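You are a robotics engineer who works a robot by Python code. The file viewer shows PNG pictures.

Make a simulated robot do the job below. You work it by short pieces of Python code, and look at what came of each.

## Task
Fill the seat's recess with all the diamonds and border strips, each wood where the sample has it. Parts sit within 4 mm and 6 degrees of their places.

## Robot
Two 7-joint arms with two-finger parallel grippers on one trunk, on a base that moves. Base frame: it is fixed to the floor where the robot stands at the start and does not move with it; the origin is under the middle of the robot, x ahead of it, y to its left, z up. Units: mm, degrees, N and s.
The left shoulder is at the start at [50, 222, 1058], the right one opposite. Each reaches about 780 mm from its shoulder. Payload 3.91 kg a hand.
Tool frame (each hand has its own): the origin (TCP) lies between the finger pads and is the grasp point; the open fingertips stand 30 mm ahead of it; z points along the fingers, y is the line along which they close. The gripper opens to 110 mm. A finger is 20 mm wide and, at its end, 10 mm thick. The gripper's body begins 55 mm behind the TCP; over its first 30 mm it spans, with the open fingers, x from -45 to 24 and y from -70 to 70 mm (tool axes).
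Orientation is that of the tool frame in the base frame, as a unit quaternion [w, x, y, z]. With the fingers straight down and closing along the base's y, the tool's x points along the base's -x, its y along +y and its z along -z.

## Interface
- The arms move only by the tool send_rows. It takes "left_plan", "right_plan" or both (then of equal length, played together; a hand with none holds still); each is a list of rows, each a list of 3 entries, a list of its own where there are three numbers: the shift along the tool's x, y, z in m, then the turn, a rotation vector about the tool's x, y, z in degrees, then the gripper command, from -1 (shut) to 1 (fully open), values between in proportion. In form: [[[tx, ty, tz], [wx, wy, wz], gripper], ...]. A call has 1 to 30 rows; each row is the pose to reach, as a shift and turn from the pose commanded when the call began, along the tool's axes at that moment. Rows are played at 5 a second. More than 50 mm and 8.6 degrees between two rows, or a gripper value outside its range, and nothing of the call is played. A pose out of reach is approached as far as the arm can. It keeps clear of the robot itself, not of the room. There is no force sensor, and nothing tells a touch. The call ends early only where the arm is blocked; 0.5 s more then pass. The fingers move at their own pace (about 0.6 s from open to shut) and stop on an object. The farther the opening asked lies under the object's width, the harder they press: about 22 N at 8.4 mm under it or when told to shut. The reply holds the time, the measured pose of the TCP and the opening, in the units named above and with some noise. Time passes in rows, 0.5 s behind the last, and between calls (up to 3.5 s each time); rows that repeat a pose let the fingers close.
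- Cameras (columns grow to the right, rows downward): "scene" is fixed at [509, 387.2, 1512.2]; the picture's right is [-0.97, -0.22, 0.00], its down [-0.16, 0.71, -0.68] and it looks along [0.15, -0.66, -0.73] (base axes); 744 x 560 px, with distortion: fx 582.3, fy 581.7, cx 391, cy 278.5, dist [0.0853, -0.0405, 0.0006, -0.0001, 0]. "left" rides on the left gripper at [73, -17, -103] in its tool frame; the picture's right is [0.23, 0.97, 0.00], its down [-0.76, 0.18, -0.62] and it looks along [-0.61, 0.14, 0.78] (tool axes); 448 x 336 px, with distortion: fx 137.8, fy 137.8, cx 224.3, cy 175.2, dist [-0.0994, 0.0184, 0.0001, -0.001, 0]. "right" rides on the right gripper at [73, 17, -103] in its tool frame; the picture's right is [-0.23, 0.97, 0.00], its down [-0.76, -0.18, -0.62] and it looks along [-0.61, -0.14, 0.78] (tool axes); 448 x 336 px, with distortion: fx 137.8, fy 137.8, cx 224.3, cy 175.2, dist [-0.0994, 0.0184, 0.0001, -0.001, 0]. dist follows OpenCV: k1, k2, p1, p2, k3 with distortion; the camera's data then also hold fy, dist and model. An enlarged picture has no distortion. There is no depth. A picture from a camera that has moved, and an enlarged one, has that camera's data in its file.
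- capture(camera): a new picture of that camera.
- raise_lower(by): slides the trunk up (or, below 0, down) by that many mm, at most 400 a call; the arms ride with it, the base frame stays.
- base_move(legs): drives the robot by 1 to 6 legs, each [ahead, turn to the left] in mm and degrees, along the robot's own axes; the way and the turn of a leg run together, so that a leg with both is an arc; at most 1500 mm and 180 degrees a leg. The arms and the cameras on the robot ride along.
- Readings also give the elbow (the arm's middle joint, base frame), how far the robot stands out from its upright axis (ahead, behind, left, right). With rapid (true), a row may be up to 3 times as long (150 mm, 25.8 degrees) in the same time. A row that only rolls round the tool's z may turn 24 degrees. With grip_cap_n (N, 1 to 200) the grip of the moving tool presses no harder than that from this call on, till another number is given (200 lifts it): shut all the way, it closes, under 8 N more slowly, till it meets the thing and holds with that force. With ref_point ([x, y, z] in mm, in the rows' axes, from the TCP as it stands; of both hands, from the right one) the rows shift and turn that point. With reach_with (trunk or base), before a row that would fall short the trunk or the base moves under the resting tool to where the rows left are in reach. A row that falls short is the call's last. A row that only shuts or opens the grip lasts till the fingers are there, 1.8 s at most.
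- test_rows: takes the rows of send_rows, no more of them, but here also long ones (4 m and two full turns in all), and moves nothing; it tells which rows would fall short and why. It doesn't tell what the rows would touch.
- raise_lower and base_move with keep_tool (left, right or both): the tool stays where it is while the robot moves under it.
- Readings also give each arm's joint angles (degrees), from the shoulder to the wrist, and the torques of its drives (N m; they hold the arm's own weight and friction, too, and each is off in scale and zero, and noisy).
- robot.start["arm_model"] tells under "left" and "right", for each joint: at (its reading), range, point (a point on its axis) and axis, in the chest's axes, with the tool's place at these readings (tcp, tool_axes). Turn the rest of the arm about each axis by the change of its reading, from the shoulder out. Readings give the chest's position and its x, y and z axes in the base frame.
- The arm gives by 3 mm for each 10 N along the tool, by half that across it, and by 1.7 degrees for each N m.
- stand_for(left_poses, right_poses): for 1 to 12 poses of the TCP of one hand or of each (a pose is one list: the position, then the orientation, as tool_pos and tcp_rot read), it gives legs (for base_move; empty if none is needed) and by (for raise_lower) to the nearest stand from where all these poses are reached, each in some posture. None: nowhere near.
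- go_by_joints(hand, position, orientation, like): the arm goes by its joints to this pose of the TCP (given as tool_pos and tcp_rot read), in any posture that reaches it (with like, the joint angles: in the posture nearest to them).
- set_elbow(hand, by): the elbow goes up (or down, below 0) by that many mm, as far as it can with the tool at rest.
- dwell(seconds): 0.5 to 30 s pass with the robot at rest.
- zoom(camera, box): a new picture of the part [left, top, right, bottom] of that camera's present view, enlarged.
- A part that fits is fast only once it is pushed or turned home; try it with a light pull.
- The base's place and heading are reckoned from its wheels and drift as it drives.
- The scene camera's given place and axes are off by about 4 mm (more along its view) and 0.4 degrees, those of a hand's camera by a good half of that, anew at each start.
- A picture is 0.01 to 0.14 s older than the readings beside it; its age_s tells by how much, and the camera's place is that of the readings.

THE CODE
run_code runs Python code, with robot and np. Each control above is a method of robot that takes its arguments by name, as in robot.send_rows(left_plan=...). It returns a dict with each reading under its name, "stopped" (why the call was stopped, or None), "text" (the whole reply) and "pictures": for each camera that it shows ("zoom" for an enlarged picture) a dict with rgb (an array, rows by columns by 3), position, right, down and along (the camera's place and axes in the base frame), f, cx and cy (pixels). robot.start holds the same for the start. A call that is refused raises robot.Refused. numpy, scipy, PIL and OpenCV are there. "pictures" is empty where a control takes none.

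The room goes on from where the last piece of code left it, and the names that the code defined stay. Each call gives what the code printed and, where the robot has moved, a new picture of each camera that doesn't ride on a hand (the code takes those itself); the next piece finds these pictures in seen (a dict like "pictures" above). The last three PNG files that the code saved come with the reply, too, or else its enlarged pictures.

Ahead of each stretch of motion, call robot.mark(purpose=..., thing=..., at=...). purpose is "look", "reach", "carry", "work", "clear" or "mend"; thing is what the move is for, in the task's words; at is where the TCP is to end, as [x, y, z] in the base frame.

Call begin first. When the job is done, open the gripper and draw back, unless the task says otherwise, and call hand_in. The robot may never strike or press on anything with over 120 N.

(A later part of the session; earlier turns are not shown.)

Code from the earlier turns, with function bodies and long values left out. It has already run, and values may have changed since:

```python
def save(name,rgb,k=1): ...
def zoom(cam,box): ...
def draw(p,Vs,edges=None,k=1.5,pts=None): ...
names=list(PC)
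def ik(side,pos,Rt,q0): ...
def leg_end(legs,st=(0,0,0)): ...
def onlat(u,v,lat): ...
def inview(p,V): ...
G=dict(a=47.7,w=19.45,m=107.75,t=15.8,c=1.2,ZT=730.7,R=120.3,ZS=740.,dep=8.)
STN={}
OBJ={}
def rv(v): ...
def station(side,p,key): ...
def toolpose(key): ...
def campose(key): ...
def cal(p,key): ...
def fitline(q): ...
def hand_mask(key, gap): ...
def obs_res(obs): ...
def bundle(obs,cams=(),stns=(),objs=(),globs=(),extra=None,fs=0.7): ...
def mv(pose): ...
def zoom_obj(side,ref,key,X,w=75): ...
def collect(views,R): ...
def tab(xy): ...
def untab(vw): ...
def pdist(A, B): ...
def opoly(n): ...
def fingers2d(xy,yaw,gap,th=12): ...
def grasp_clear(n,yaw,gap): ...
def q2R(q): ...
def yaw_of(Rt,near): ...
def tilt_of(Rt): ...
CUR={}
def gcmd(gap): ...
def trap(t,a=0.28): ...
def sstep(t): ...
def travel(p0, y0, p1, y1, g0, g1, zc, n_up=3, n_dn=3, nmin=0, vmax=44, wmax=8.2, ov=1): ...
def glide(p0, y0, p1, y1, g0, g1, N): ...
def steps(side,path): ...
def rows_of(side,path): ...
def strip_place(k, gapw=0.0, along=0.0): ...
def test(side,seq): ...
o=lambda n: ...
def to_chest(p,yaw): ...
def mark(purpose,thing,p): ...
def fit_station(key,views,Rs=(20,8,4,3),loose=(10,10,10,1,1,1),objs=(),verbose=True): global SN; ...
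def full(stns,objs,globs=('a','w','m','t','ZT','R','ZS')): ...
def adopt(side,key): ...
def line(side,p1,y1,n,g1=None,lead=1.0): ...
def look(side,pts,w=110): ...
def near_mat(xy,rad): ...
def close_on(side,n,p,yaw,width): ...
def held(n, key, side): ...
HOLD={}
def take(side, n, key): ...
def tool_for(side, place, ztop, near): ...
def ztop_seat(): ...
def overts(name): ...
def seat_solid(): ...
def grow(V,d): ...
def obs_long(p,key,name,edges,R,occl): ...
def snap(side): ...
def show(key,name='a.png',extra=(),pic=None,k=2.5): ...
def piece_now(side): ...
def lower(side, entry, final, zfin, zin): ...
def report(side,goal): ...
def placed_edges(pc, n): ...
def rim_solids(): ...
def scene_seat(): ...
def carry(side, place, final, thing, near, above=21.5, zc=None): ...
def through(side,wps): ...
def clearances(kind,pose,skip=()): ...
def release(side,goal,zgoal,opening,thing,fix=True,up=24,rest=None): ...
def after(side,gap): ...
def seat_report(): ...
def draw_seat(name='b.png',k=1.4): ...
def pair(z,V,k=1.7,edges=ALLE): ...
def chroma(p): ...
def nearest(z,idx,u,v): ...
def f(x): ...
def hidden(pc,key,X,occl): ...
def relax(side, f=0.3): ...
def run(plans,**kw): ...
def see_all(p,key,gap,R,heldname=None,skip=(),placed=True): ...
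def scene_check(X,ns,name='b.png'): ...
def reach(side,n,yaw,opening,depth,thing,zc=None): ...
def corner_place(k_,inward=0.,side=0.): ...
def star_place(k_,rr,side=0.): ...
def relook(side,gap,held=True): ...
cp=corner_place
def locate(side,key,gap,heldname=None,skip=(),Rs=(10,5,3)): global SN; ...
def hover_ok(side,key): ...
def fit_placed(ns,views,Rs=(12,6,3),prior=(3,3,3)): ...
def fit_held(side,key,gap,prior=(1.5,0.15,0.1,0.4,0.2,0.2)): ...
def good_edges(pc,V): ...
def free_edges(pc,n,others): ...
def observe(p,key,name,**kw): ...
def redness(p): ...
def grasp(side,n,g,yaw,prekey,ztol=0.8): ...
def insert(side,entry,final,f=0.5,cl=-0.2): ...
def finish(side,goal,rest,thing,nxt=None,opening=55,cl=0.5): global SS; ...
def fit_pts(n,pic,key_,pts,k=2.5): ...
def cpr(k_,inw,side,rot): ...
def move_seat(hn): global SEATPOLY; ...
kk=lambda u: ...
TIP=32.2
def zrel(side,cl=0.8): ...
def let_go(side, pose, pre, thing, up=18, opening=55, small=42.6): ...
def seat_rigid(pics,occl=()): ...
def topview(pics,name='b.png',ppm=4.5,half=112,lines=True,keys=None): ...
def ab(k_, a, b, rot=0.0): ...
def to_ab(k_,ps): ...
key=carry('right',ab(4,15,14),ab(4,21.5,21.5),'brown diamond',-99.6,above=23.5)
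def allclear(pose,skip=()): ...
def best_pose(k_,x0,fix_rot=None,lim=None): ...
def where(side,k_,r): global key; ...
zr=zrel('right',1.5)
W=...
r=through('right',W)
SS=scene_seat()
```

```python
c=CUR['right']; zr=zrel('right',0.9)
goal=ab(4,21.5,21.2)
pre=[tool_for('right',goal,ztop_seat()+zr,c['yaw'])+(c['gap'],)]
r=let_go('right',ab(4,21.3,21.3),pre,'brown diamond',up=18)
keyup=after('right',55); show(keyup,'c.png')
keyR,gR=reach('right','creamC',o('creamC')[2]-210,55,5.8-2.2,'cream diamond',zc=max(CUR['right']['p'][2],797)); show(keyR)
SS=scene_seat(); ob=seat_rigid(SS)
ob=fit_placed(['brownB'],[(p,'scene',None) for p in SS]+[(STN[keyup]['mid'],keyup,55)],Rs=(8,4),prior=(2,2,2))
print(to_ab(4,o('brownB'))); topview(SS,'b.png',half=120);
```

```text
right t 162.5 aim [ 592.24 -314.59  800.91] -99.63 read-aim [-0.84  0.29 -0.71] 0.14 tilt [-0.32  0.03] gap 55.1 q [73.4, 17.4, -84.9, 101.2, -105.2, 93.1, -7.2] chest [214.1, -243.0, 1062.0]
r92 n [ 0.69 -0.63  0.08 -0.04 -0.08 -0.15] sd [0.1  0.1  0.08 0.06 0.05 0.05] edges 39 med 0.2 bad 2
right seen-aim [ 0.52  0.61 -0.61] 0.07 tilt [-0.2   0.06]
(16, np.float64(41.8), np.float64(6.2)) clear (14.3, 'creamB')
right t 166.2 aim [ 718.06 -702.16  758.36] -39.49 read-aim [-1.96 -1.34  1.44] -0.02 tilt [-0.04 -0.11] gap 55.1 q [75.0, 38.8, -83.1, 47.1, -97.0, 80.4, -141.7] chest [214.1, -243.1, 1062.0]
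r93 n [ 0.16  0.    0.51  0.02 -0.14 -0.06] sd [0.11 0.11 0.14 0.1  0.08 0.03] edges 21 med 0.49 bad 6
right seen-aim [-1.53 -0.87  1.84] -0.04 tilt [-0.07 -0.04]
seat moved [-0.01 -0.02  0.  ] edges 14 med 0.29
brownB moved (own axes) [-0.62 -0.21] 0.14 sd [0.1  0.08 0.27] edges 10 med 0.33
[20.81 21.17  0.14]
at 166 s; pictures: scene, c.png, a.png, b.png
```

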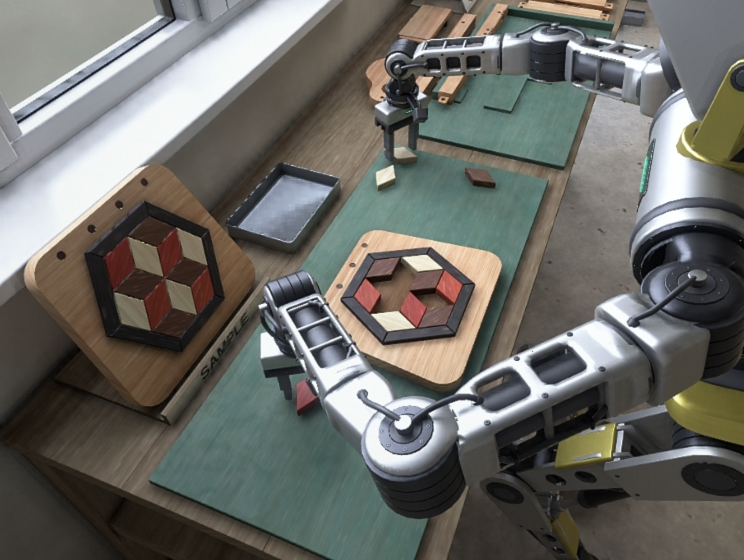

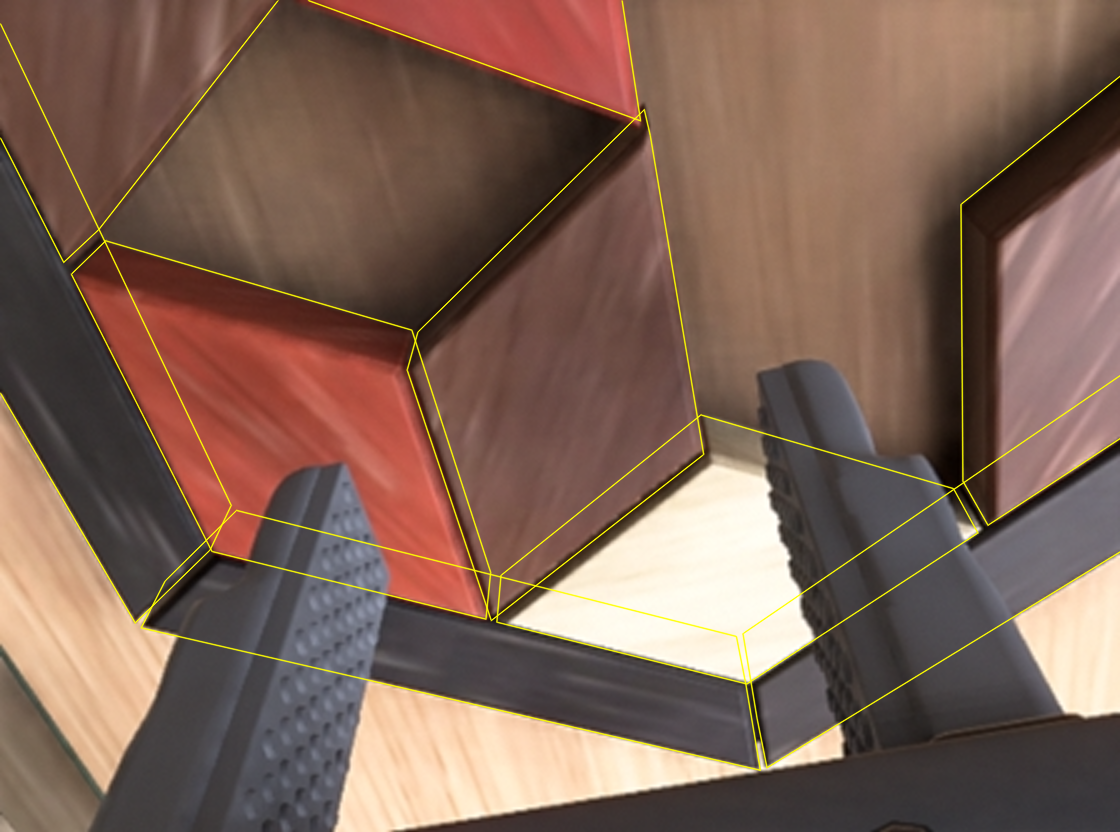

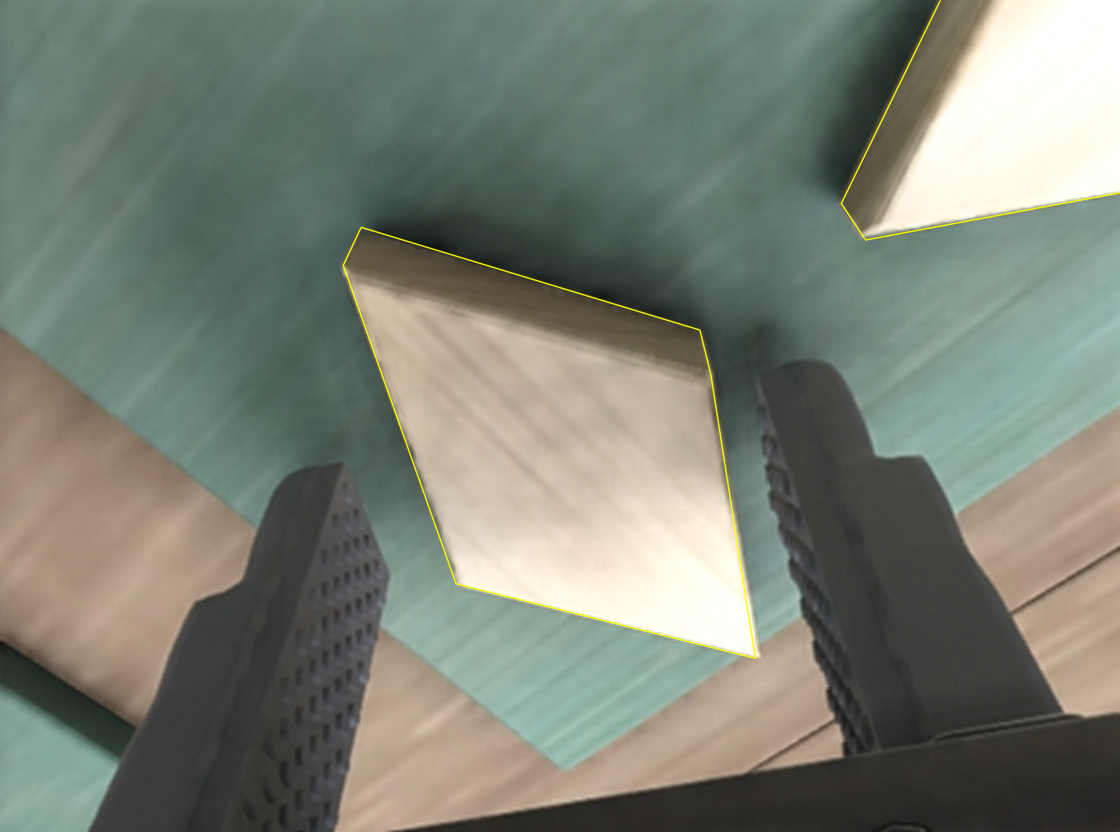

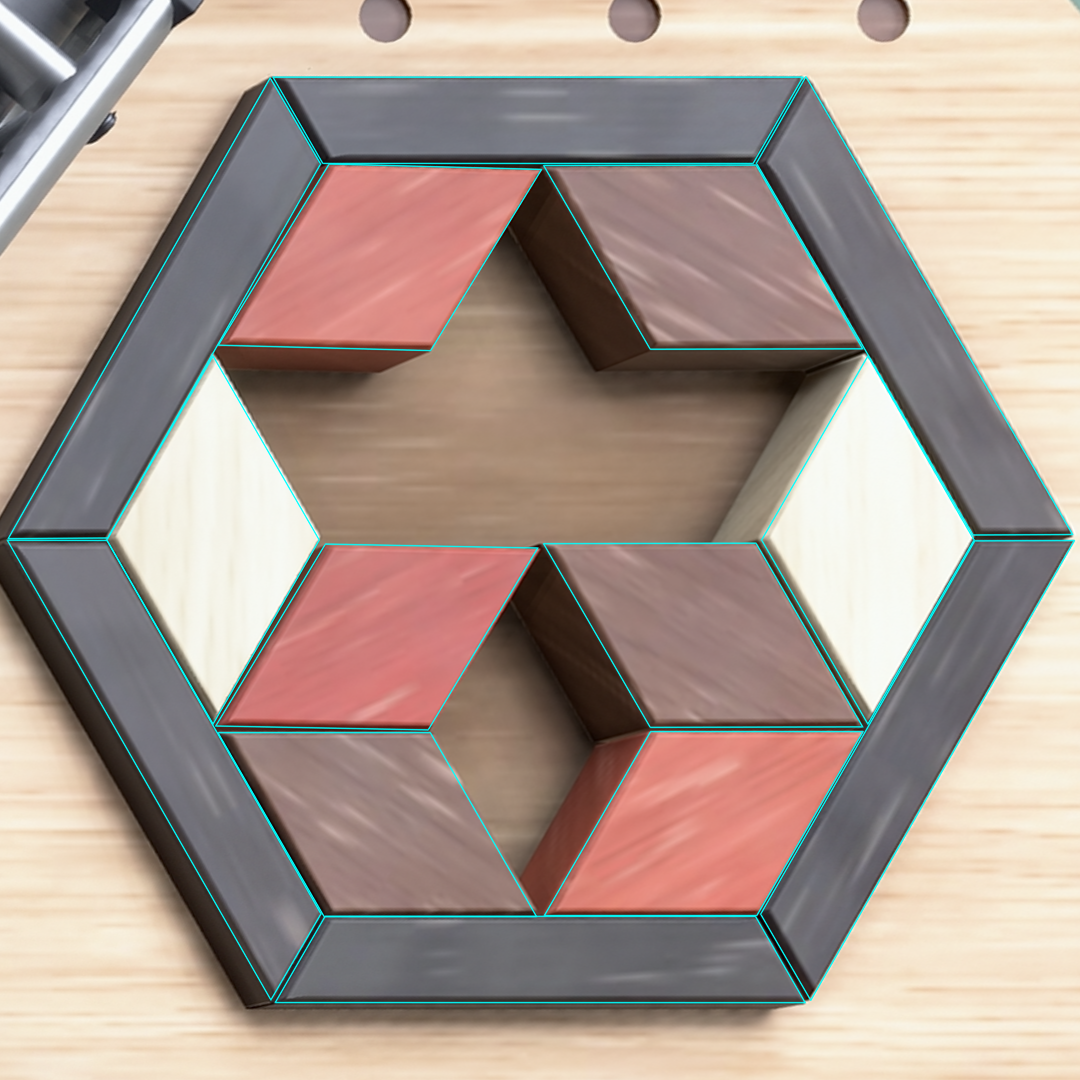

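```python
dn=[n for n in names if OBJ[n]['where']=='seat' and OBJ[n]['kind']=='d']
SS2=scene_seat()
ob=fit_placed(dn,[(p,'scene',None) for p in SS+SS2]+[(t,keyup,55) for t in STN[keyup]['tiles']+[STN[keyup]['mid']]],Rs=(4,3),prior=(0.5,0.5,0.7))
seat_report()
x=best_pose(3,(21,21,0)); print('pocket 3',x,clearances('d',ab(3,*x)))
for b in (14,17,20):
    aa=np.arange(18,25,0.05); cs=[min(allclear(ab(5,a,b,0)).values()) for a in aa]; a=aa[int(np.argmax(cs))]; print(b,a,clearances('d',ab(5,a,b,0)))
topview(SS,'b.png',half=70,ppm=8);
```

```text
brownA moved (own axes) [0.28 0.49] 0.22 sd [0.47 0.19 0.23] edges 6 med 0.17
redB moved (own axes) [-0.02 -0.01] 0.06 sd [0.04 0.11 0.22] edges 19 med 0.17
creamA moved (own axes) [-0.29  0.5 ] 0.03 sd [0.47 0.18 0.24] edges 6 med 0.17
brownB moved (own axes) [ 0.04 -0.01] -0.01 sd [0.07 0.06 0.18] edges 22 med 0.17
redC moved (own axes) [ 0.08 -0.15] 0.01 sd [0.39 0.32 0.26] edges 8 med 0.17
creamD moved (own axes) [0.1  0.17] 0.22 sd [0.39 0.32 0.22] edges 9 med 0.17
brownD moved (own axes) [ 0.01 -0.04] 0.18 sd [0.05 0.06 0.17] edges 20 med 0.17
redD moved (own axes) [ 0.15 -0.17] -0.37 sd [0.05 0.06 0.14] edges 26 med 0.17
   brownA [-62.96  35.68] {'creamA': 2.07, 'redC': 1.28, 'redD': 0.12, 's3': 0.58, 's4': 0.17}
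   redB [62.83 35.56] {'creamA': 2.12, 'brownD': 0.75, 's1': 0.13, 's2': 0.19}
   creamA [ 0.29 72.16] {'brownA': 2.07, 'redB': 2.12, 'redD': 0.45, 's2': 0.32, 's3': 0.59}
   brownB [-21.2  -36.28] {'redC': 0.99, 'creamD': 1.28, 'redD': 1.48, 's6': 1.0}
   redC [-63.1  -36.53] {'brownA': 1.28, 'brownB': 0.99, 'creamD': 1.87, 's4': 0.09, 's6': 0.29}
   creamD [  0.1  -72.69] {'brownB': 1.28, 'redC': 1.87, 'brownD': 1.66, 's5': 0.41, 's6': 0.42}
   brownD [ 62.9  -36.28] {'redB': 0.75, 'creamD': 1.66, 's1': 0.29, 's5': 0.21}
   redD [-21.63  36.06] {'brownA': 0.12, 'creamA': 0.45, 'brownB': 1.48, 's3': 0.62}
   s1 [93.27  0.45] {'wall0': 0.2, 'wall1': 0.25, 'wall5': 1.03, 'redB': 0.13, 'brownD': 0.29, 's2': 0.5, 's5': 0.52}
   s2 [46.74 80.73] {'wall0': 0.4, 'wall1': -0.19, 'wall2': 0.86, 'redB': 0.19, 'creamA': 0.32, 's1': 0.5, 's3': 0.34}
   s3 [-46.36  80.77] {'wall1': 0.57, 'wall2': 0.16, 'wall3': 0.85, 'brownA': 0.58, 'creamA': 0.59, 'redD': 0.62, 's2': 0.34, 's4': 1.07}
   s4 [-93.22  -0.06] {'wall2': 0.72, 'wall3': 0.24, 'wall4': 0.61, 'brownA': 0.17, 'redC': 0.09, 's3': 1.07, 's6': 1.27}
   s5 [ 47.25 -80.45] {'wall0': 0.1, 'wall4': 1.15, 'wall5': -0.05, 'creamD': 0.41, 'brownD': 0.21, 's1': 0.52, 's6': 1.31}
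   s6 [-46.44 -81.14] {'wall3': 0.78, 'wall4': -0.19, 'wall5': 0.28, 'brownB': 1.0, 'redC': 0.29, 'creamD': 0.42, 's4': 1.27, 's5': 1.31}
pocket 3 [21.71 20.6  -0.06] {'brownA': 0.73, 'brownB': 0.43, 'redC': 0.57, 'redD': 0.4, 's4': 0.44}
14 20.80000000000004 {'brownB': 1.11, 'brownD': 1.15, 'redD': 2.26}
17 20.85000000000004 {'brownB': 1.15, 'creamD': 4.89, 'brownD': 1.1, 'redD': 2.4, 's5': 4.97}
20 20.85000000000004 {'brownB': 1.14, 'creamD': 1.89, 'brownD': 1.1, 'redD': 2.49, 's5': 1.97}
at 166 s; pictures: b.png
```

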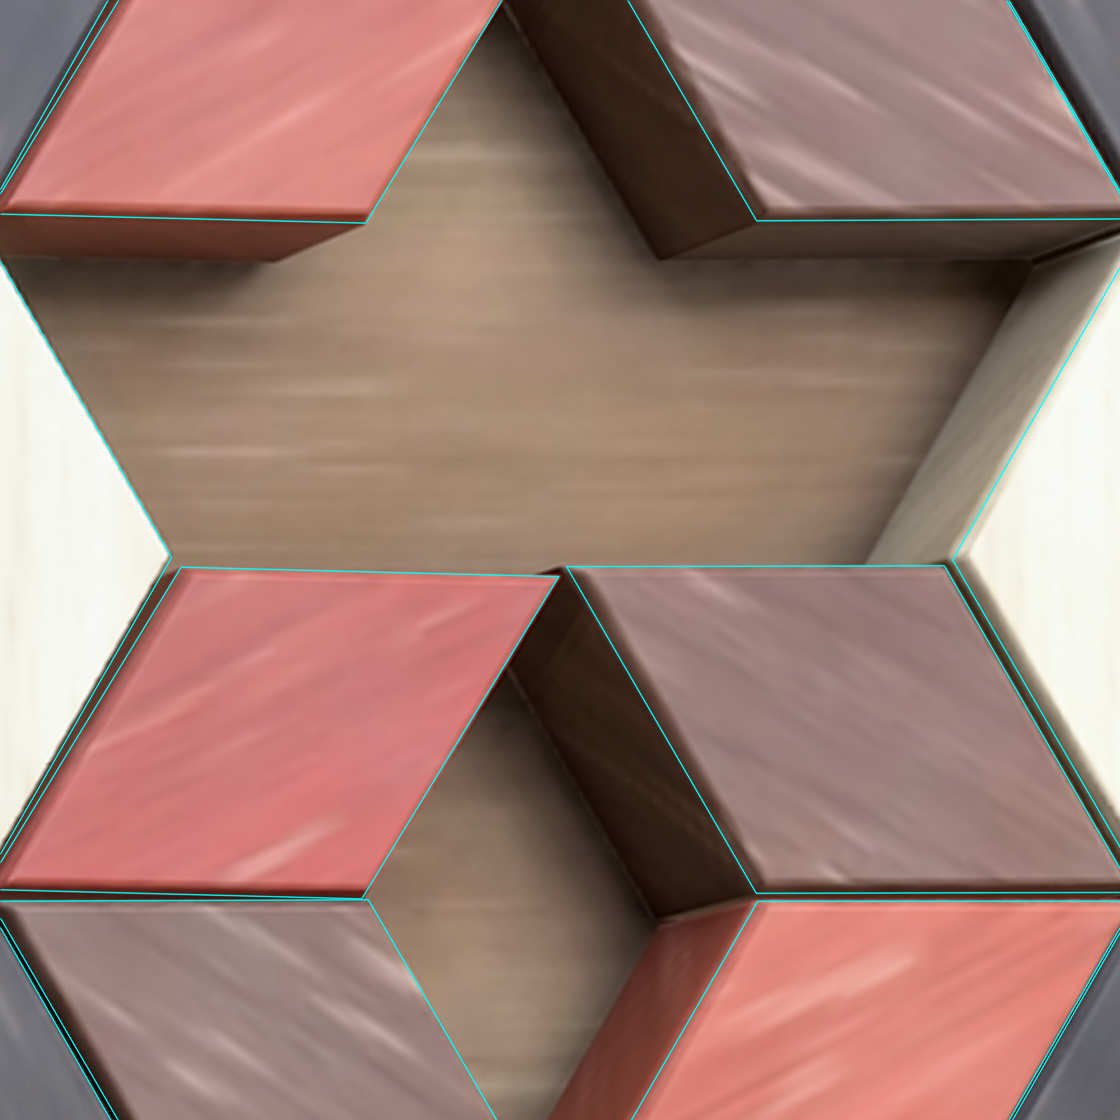

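```python
keyL=snap('left'); ob=locate('left',keyL,55); adopt('left',keyL); show(keyL,'c.png')
gL=np.r_[o('redA')[:2],G['ZT']+TIP-5.8]; print(gL-CUR['left']['p'],o('redA')[2]+30,CUR['left']['yaw'])
test('left',[(gL,800,-69.4),(ab(5,20.85,16),800,-39.6),(ab(5,20.85,22),780,-39.6)])
mark('reach','red diamond',gL)
key,gap=grasp('left','redA',gL,o('redA')[2]+30,keyL,ztol=1.5); print(HOLD['left'],gap)
relax('left',0.7)
key=carry('left',ab(5,20.85,16),ab(5,20.5,22),'red diamond',-39.6,above=23)
ps,z_=piece_now('left'); print(to_ab(5,ps),z_-ztop_seat(),clearances('d',ps),hover_ok('left',key)); show(key)
```

```text
l94 n [ 0.56 -2.1  -1.16 -0.12  0.01 -0.02] sd [0.13 0.18 0.3  0.14 0.1  0.12] edges 11 med 0.42 bad 0
left seen-aim [ 0.1  -0.34 -0.26] -0.05 tilt [-0.13 -0.14]
[ 1.03 -0.99  0.49] -69.34510199122037 -68.91450791191298
left every row is in reach
left t 167.0 aim [732.18 -65.43 757.87] -68.91 read-aim [-0.38 -0.67 -0.47] -0.06 tilt [-0.16 -0.03] gap 40.4 q [76.1, 48.0, -91.2, 88.4, 81.0, -78.3, -18.3] chest [214.1, -243.1, 1062.0]
held redA [ -1.25   0.   150.   -25.91   0.     0.  ] -0.68
in hand [ 0.23 -0.01 -0.01  0.78 -0.04  0.03] sd [0.15 0.08 0.09 0.24 0.19 0.19] edges 9 med 0.08
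{'n': 'redA', 'pose': array([ -1.02,  -0.05, 150.  , -25.13,   0.  ,   0.  ])} 40.4
(13, np.float64(39.6), np.float64(4.3))
left t 169.9 aim [ 633.9  -314.05  797.94] -39.63 read-aim [-1.    1.15  0.36] -0.14 tilt [-0.04 -0.11] gap 40.4 q [78.0, 13.6, -89.3, 89.8, 78.4, -87.8, 45.8] chest [214.5, -242.9, 1064.9]
l96 n [ 0.42 -0.54 -0.62  0.07  0.07 -0.01] sd [0.1  0.08 0.06 0.03 0.05 0.03] edges 36 med 0.3 bad 0
in hand [-1.08  0.05 -0.08 -0.94 -0.1  -0.15] sd [0.15 0.1  0.09 0.26 0.19 0.19] edges 9 med 0.3
left seen-aim [-0.35  0.24  0.42] -0.21 tilt [-0.14 -0.03]
[20.4  16.09 -0.21] 23.41998181660017 {'brownB': 0.66, 'brownD': 1.53, 'redD': 2.05} False
at 170 s; pictures: scene, c.png, a.png
```

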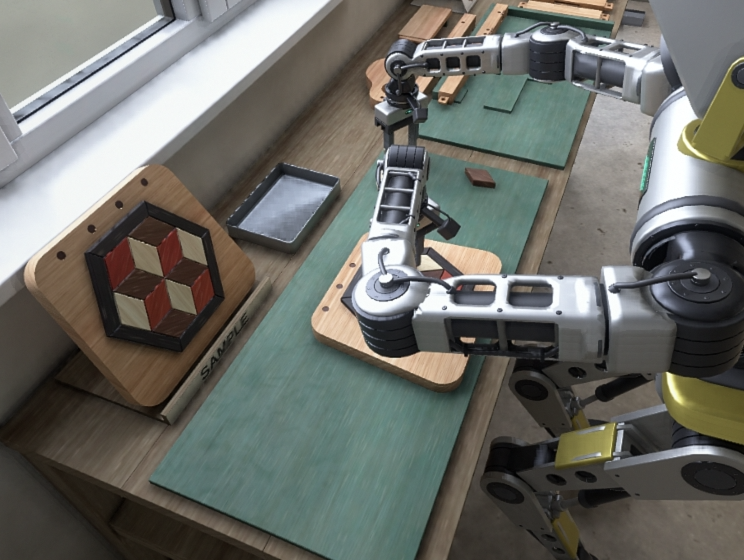

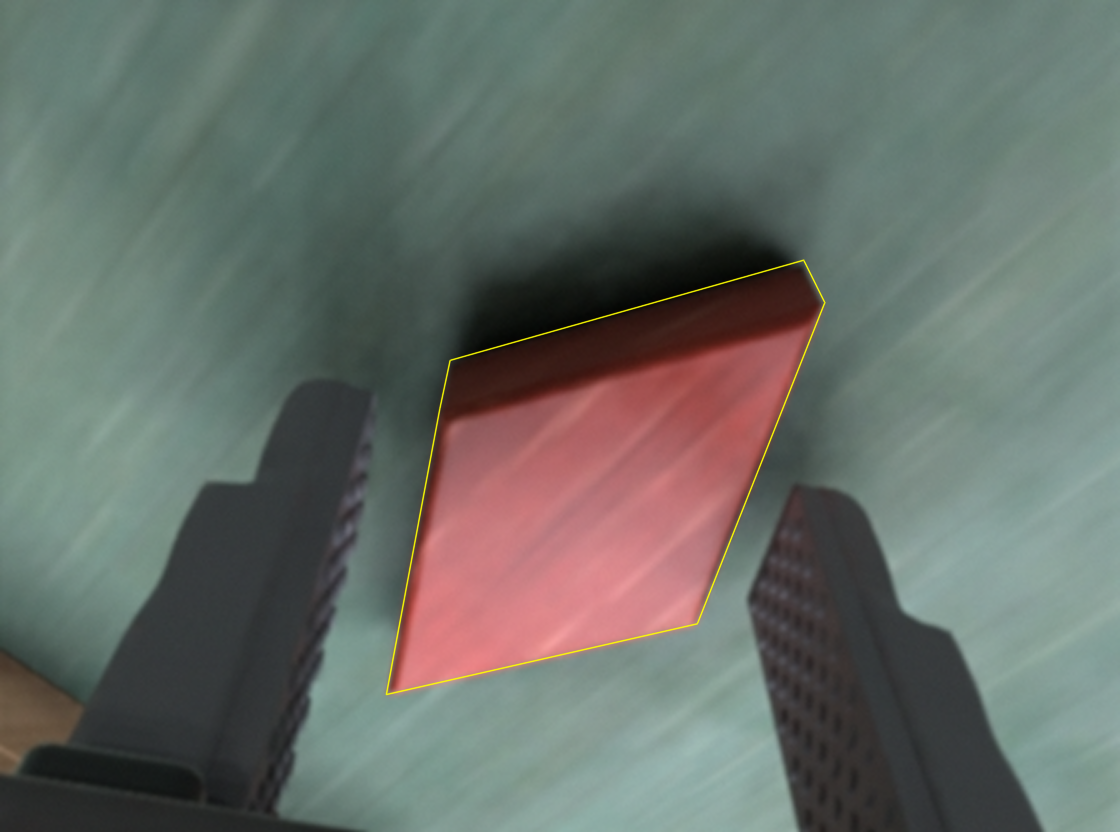

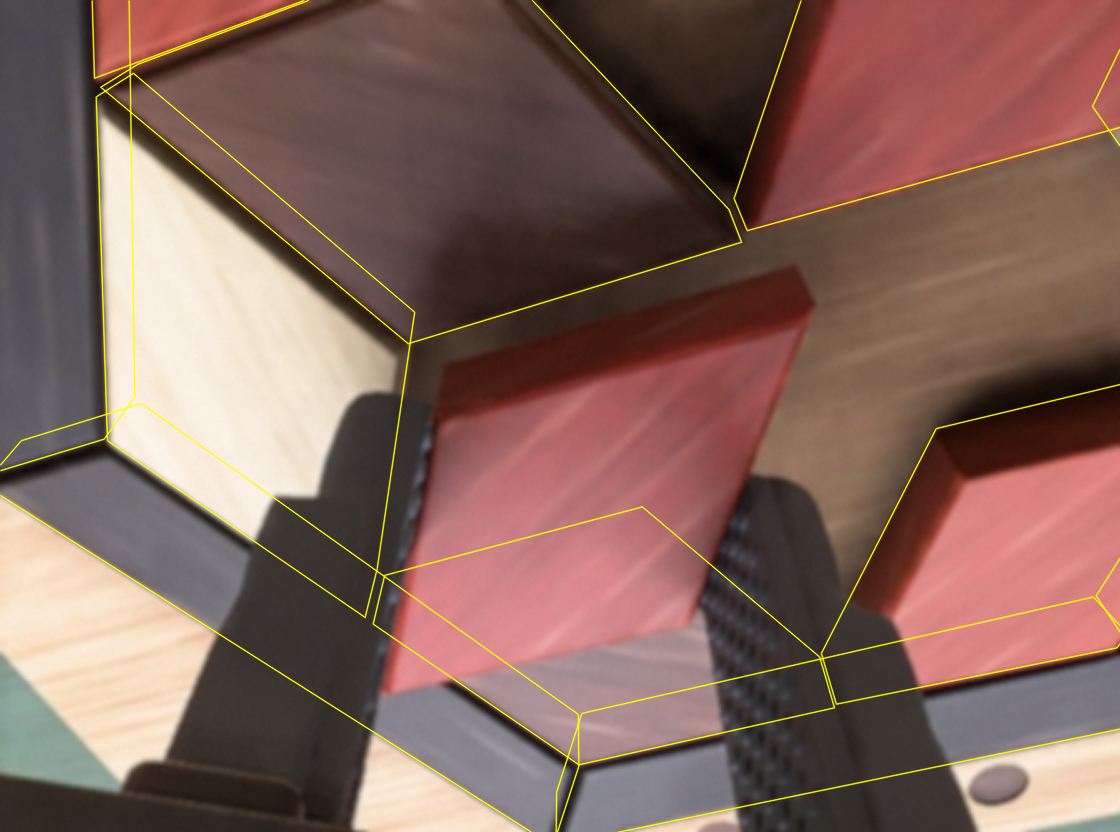

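```python
HOLD['left']['pose'][[0,3]]=[-1.8,-25.9]
relax('left',0.0)
r=through('left',[(ab(5,20.85,16),21),(ab(5,20.85,16),18.2)])
ps,dz=where('left',5,r)
z=zoom('left',[205,120,260,161]); pc=cal(z,key)
save('b.png',draw(pc,[overts(n) for n in ('brownB','redD','H')],k=2.5))
```

```text
left t 170.7 aim [ 633.3  -313.56  793.91] -39.63 read-aim [ 0.2  -0.44 -0.61] -0.14 tilt [-0.04 -0.11] gap 40.4 q [77.5, 13.6, -89.6, 89.6, 77.9, -87.4, 45.7] chest [214.5, -242.9, 1064.9]
l97 n [-1.3   0.39 -0.87  0.03 -0.07  0.03] sd [0.09 0.08 0.06 0.03 0.06 0.04] edges 33 med 0.31 bad 0
in hand [-0.55  0.1  -0.04 -0.66 -0.09 -0.07] sd [0.17 0.12 0.09 0.26 0.19 0.19] edges 9 med 0.36
left seen-aim [ 0.1   0.1  -0.16] -0.2 tilt [-0.11 -0.03]
a,b,turn [20.88 15.91 -0.2 ] dz 18.04 finger 11.74 {'brownB': 1.14, 'brownD': 1.05, 'redD': 2.52}
at 171 s; pictures: scene, a.png, b.png
```

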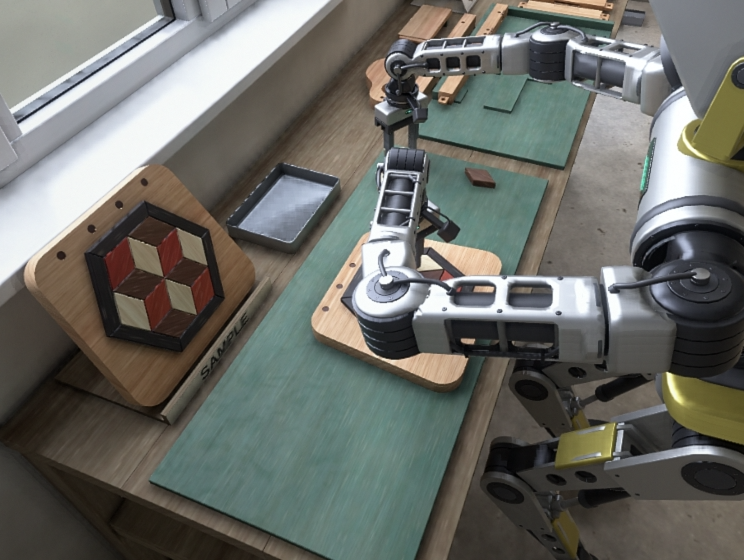

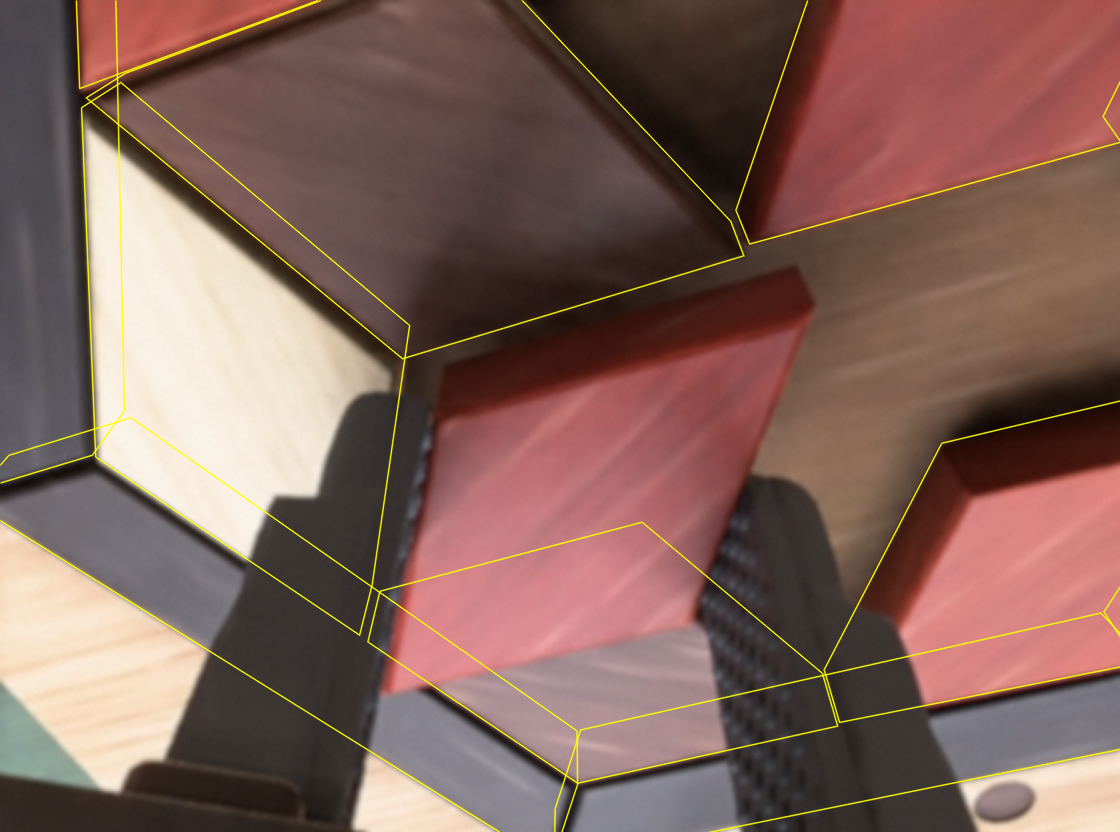

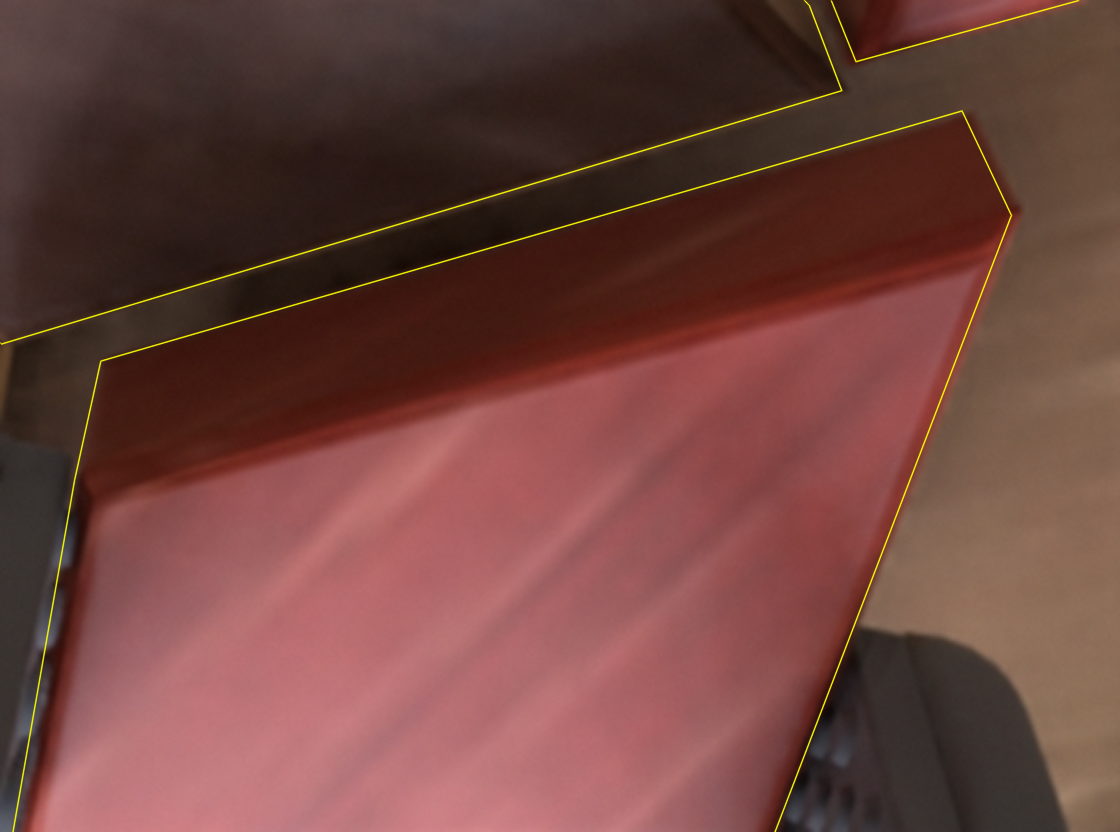

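```python
HOLD['left']['pose'][[0,3]]=[-1.65,-25.5]
zr=zrel('left',1.1)
W=[(ab(5,20.85,16),16),(ab(5,20.85,16),12.5),(ab(5,20.8,16.6),9.5),(ab(5,20.7,18.6),zr+0.2),(ab(5,20.55,21),zr),(ab(5,20.45,22.4),zr)]
r=through('left',W)
ps,dz=where('left',5,r)
```

```text
left t 172.3 aim [ 631.82 -320.64  783.11] -39.63 read-aim [-1.32  0.24 -0.51] 0.37 tilt [0.44 0.21] gap 40.4 q [76.5, 12.1, -90.3, 88.3, 76.5, -86.6, 46.6] chest [214.5, -242.8, 1064.9]
l98 n [-1.08 -0.96  0.72  0.06 -0.07 -0.05] sd [0.09 0.09 0.07 0.04 0.06 0.04] edges 27 med 0.26 bad 0
in hand [-2.46  0.32  0.01 -0.86 -0.    0.03] sd [0.19 0.13 0.1  0.36 0.2  0.2 ] edges 9 med 1.3
left seen-aim [-0.37  0.37 -0.03] 0.35 tilt [0.37 0.21]
a,b,turn [20.18 22.16  0.35] dz 7.78 finger 1.07 {'brownB': 0.36, 'creamD': -0.17, 'brownD': 1.81, 'redD': 1.66, 's5': 0.49}
at 172 s; pictures: scene, a.png
```

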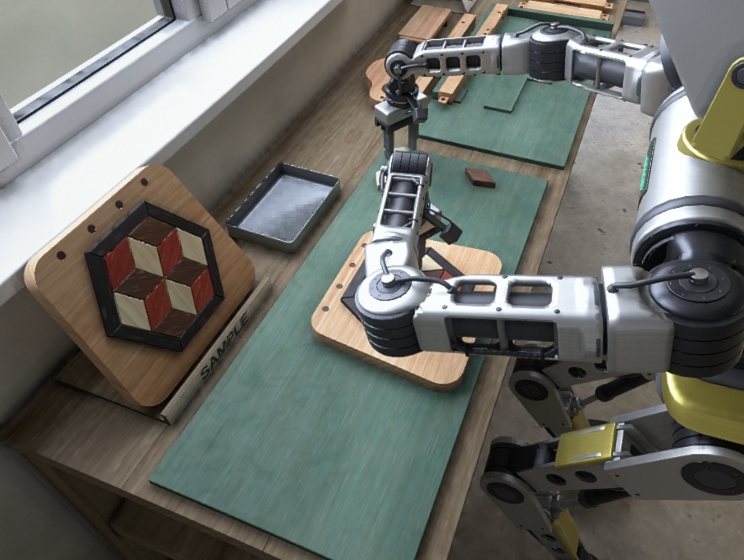

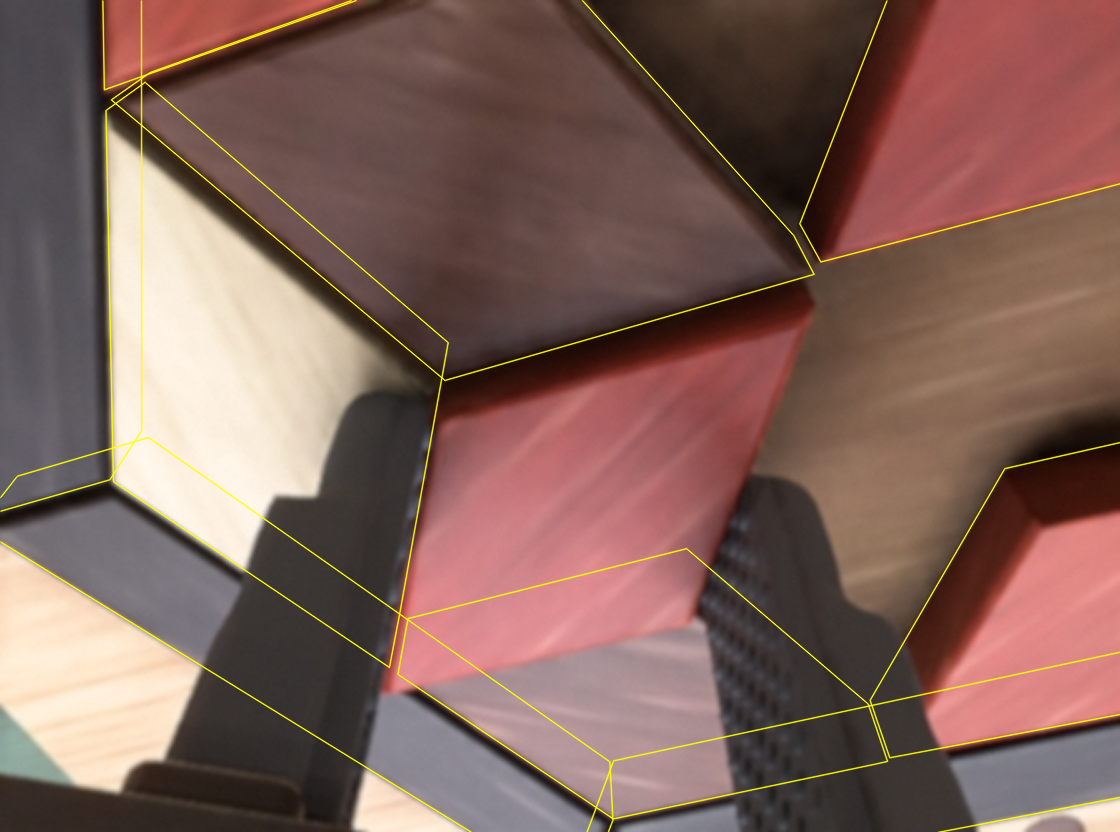

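```python
ps,z_=piece_now('left')
r=let_go('left',ps,[],'red diamond',up=12,opening=42.6)
keyup=after('left',42.6)
ob=fit_placed(['redA'],[(t,keyup,42.6) for t in STN[keyup]['tiles']+[STN[keyup]['mid']]],Rs=(8,4),prior=(1,1,1))
print(to_ab(5,o('redA')),clearances('d',o('redA'),skip=('redA',))); show(keyup)
test('left',[(ab(3,20.8,20.4),790,-39.6),(ab(3,20.8,20.4),773,-39.6),(ab(3,20.8,20.4),773,20.4),(ab(3,20.8,20.4),800,20.4)])
```

```text
left t 173.6 aim [ 631.45 -320.28  795.08] -39.28 read-aim [ 0.15 -0.22 -0.08] -0.09 tilt [-0.07  0.15] gap 42.2 q [77.4, 12.2, -89.2, 88.6, 77.8, -87.9, 46.4] chest [214.5, -242.9, 1064.9]
l99 n [-1.07 -0.3  -1.56 -0.01 -0.03  0.05] sd [0.1  0.08 0.06 0.03 0.06 0.04] edges 31 med 0.29 bad 1
left seen-aim [ 0.3  -0.36 -0.23] -0.02 tilt [-0.07  0.1 ]
redA moved (own axes) [-0.2   0.36] -0.56 sd [0.78 0.66 0.5 ] edges 2 med 0.08
[20.39 21.75 -0.2 ] {'brownB': 0.63, 'creamD': 0.01, 'brownD': 1.53, 'redD': 2.19, 's5': 0.69}
left every row is in reach
at 174 s; pictures: scene, a.png
```

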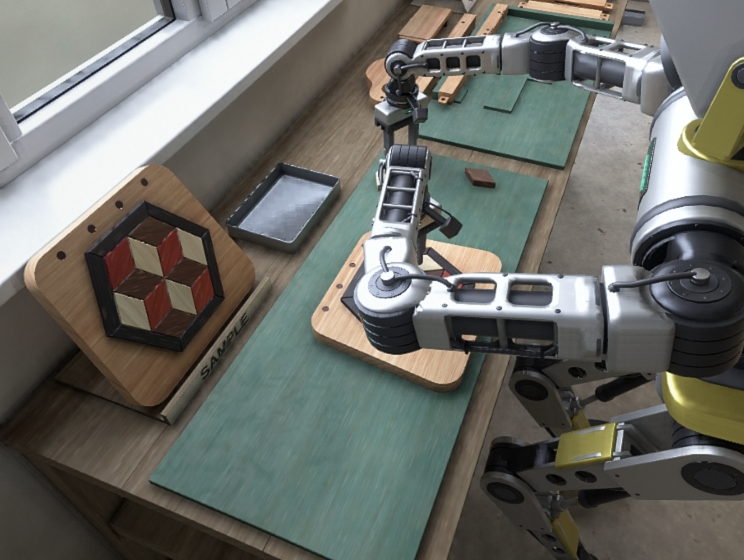

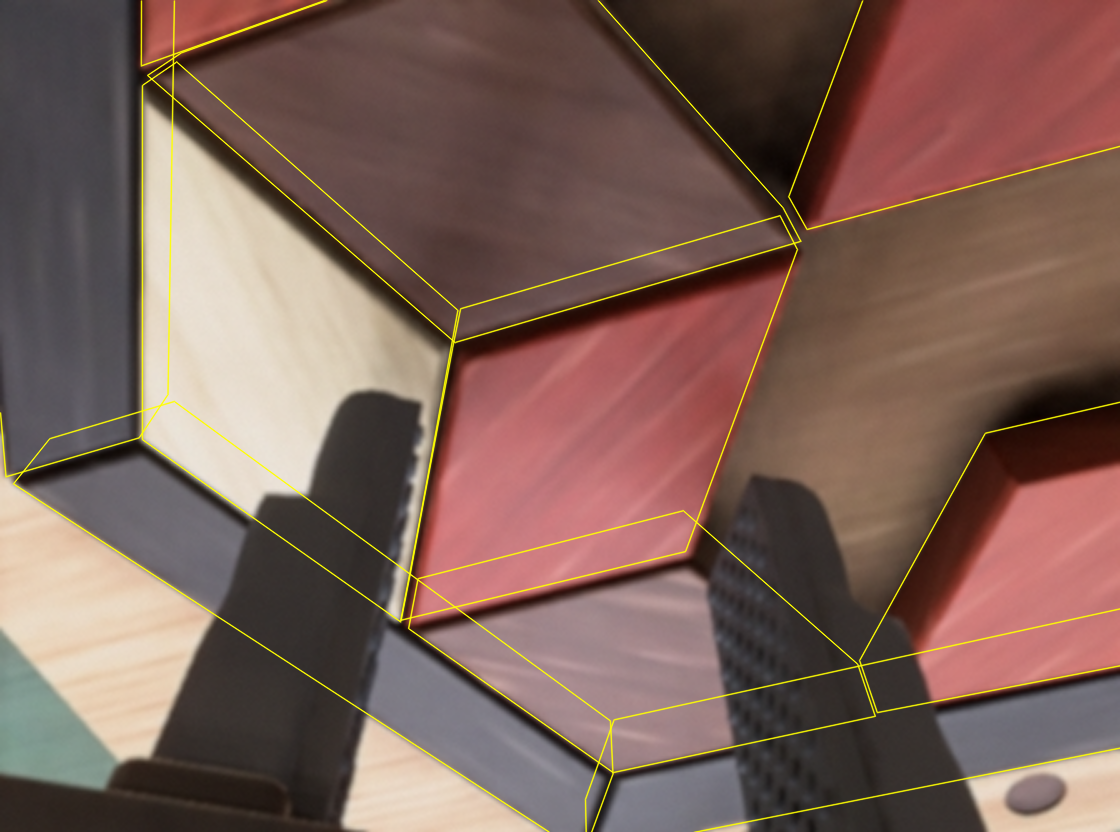

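```python
c=CUR['left']; yw=o('hex')[2]-30
P3=np.r_[ab(3,20.9,20.6)[:2],ztop_seat()+TIP-8.5]
path=travel(c['p'],c['yaw'],P3,yw,c['gap'],12,c['p'][2],n_up=0,n_dn=3,vmax=26,ov=0)
path[-1]=(P3,yw,12)
for p,y,g in path: print(tab(p).round(1),round(p[2]-TIP-ztop_seat(),1),round(g,1))
mark('reach','diamonds round the near pocket',P3)
r=run({'left':path})
key=after('left',r['left_finger_gap']); print(to_ab(3,np.r_[CUR['left']['p'][:2],0])[:2],CUR['left']['p'][2]-TIP-ztop_seat()); show(key)
```

```text
[  8.9 -30.8] 12.8 33.7
[-11.3 -18.5] 12.8 18.1
[-31.4  -6.3] 12.8 12.0
[-41.5  -0.2] 9.5 12.0
[-41.5  -0.2] 2.2 12.0
[-41.5  -0.2] -5.2 12.0
[-41.5  -0.2] -8.5 12
left t 175.4 aim [ 578.32 -274.32  773.51] -39.63 read-aim [-0.62 -0.08  0.49] -0.1 tilt [ 0.07 -0.15] gap 12.5 q [74.6, 21.7, -92.3, 106.6, 73.9, -86.2, 55.4] chest [214.5, -242.9, 1064.6]
l100 n [-0.69  0.07 -0.92  0.02  0.09 -0.08] sd [0.07 0.11 0.07 0.04 0.07 0.02] edges 21 med 0.24 bad 3
left seen-aim [0.53 0.01 1.22] -0.05 tilt [-0.06 -0.17]
[20.55 20.42] -7.279637542786986
at 175 s; pictures: scene, a.png
```

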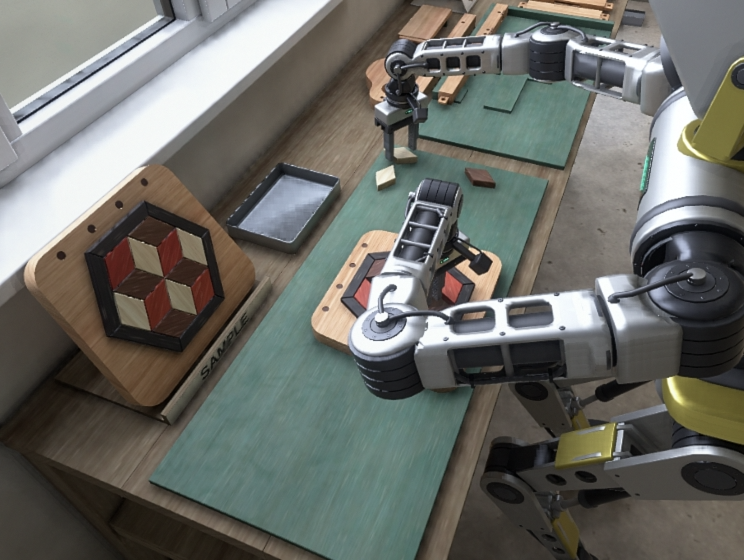

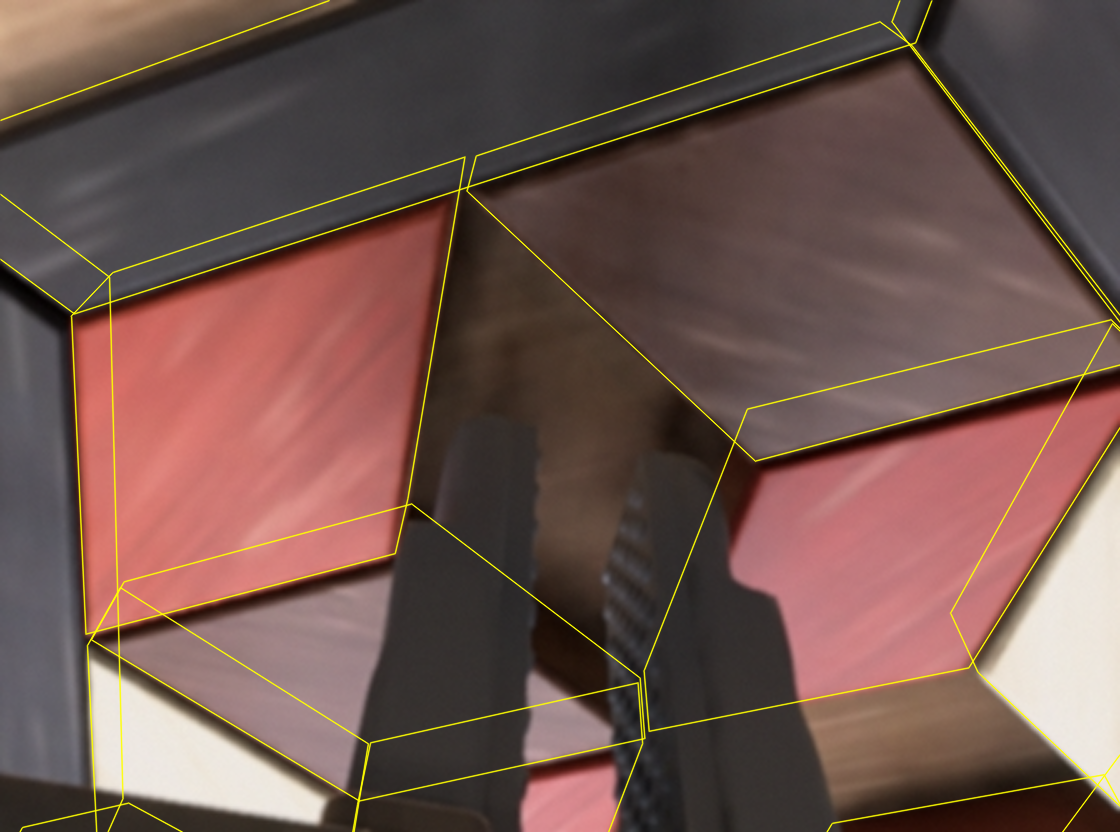

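```python
c=CUR['left']; mark('work','diamonds round the near pocket',c['p'])
r=run({'left':[(c['p'],c['yaw'],20),(c['p'],c['yaw'],26.5)]})
key=snap('left'); ob=locate('left',key,r['left_finger_gap'],skip=('redD',)); adopt('left',key)
print(to_ab(3,np.r_[CUR['left']['p'][:2],0])[:2]); show(key)
```

```text
left t 176.1 aim [ 578.85 -274.31  774.73] -39.68 read-aim [-1.05 -0.19 -0.83] -0.09 tilt [ 0.07 -0.15] gap 24.1 q [74.6, 21.7, -92.4, 106.6, 73.8, -86.2, 55.3] chest [214.4, -242.8, 1064.7]
l101 n [-0.64 -0.09 -1.14  0.05  0.1  -0.07] sd [0.07 0.09 0.06 0.04 0.07 0.03] edges 25 med 0.29 bad 3
left seen-aim [ 0.08 -0.33 -0.24] -0.12 tilt [-0.01 -0.15]
[20.76 20.08]
at 176 s; pictures: scene, a.png
```

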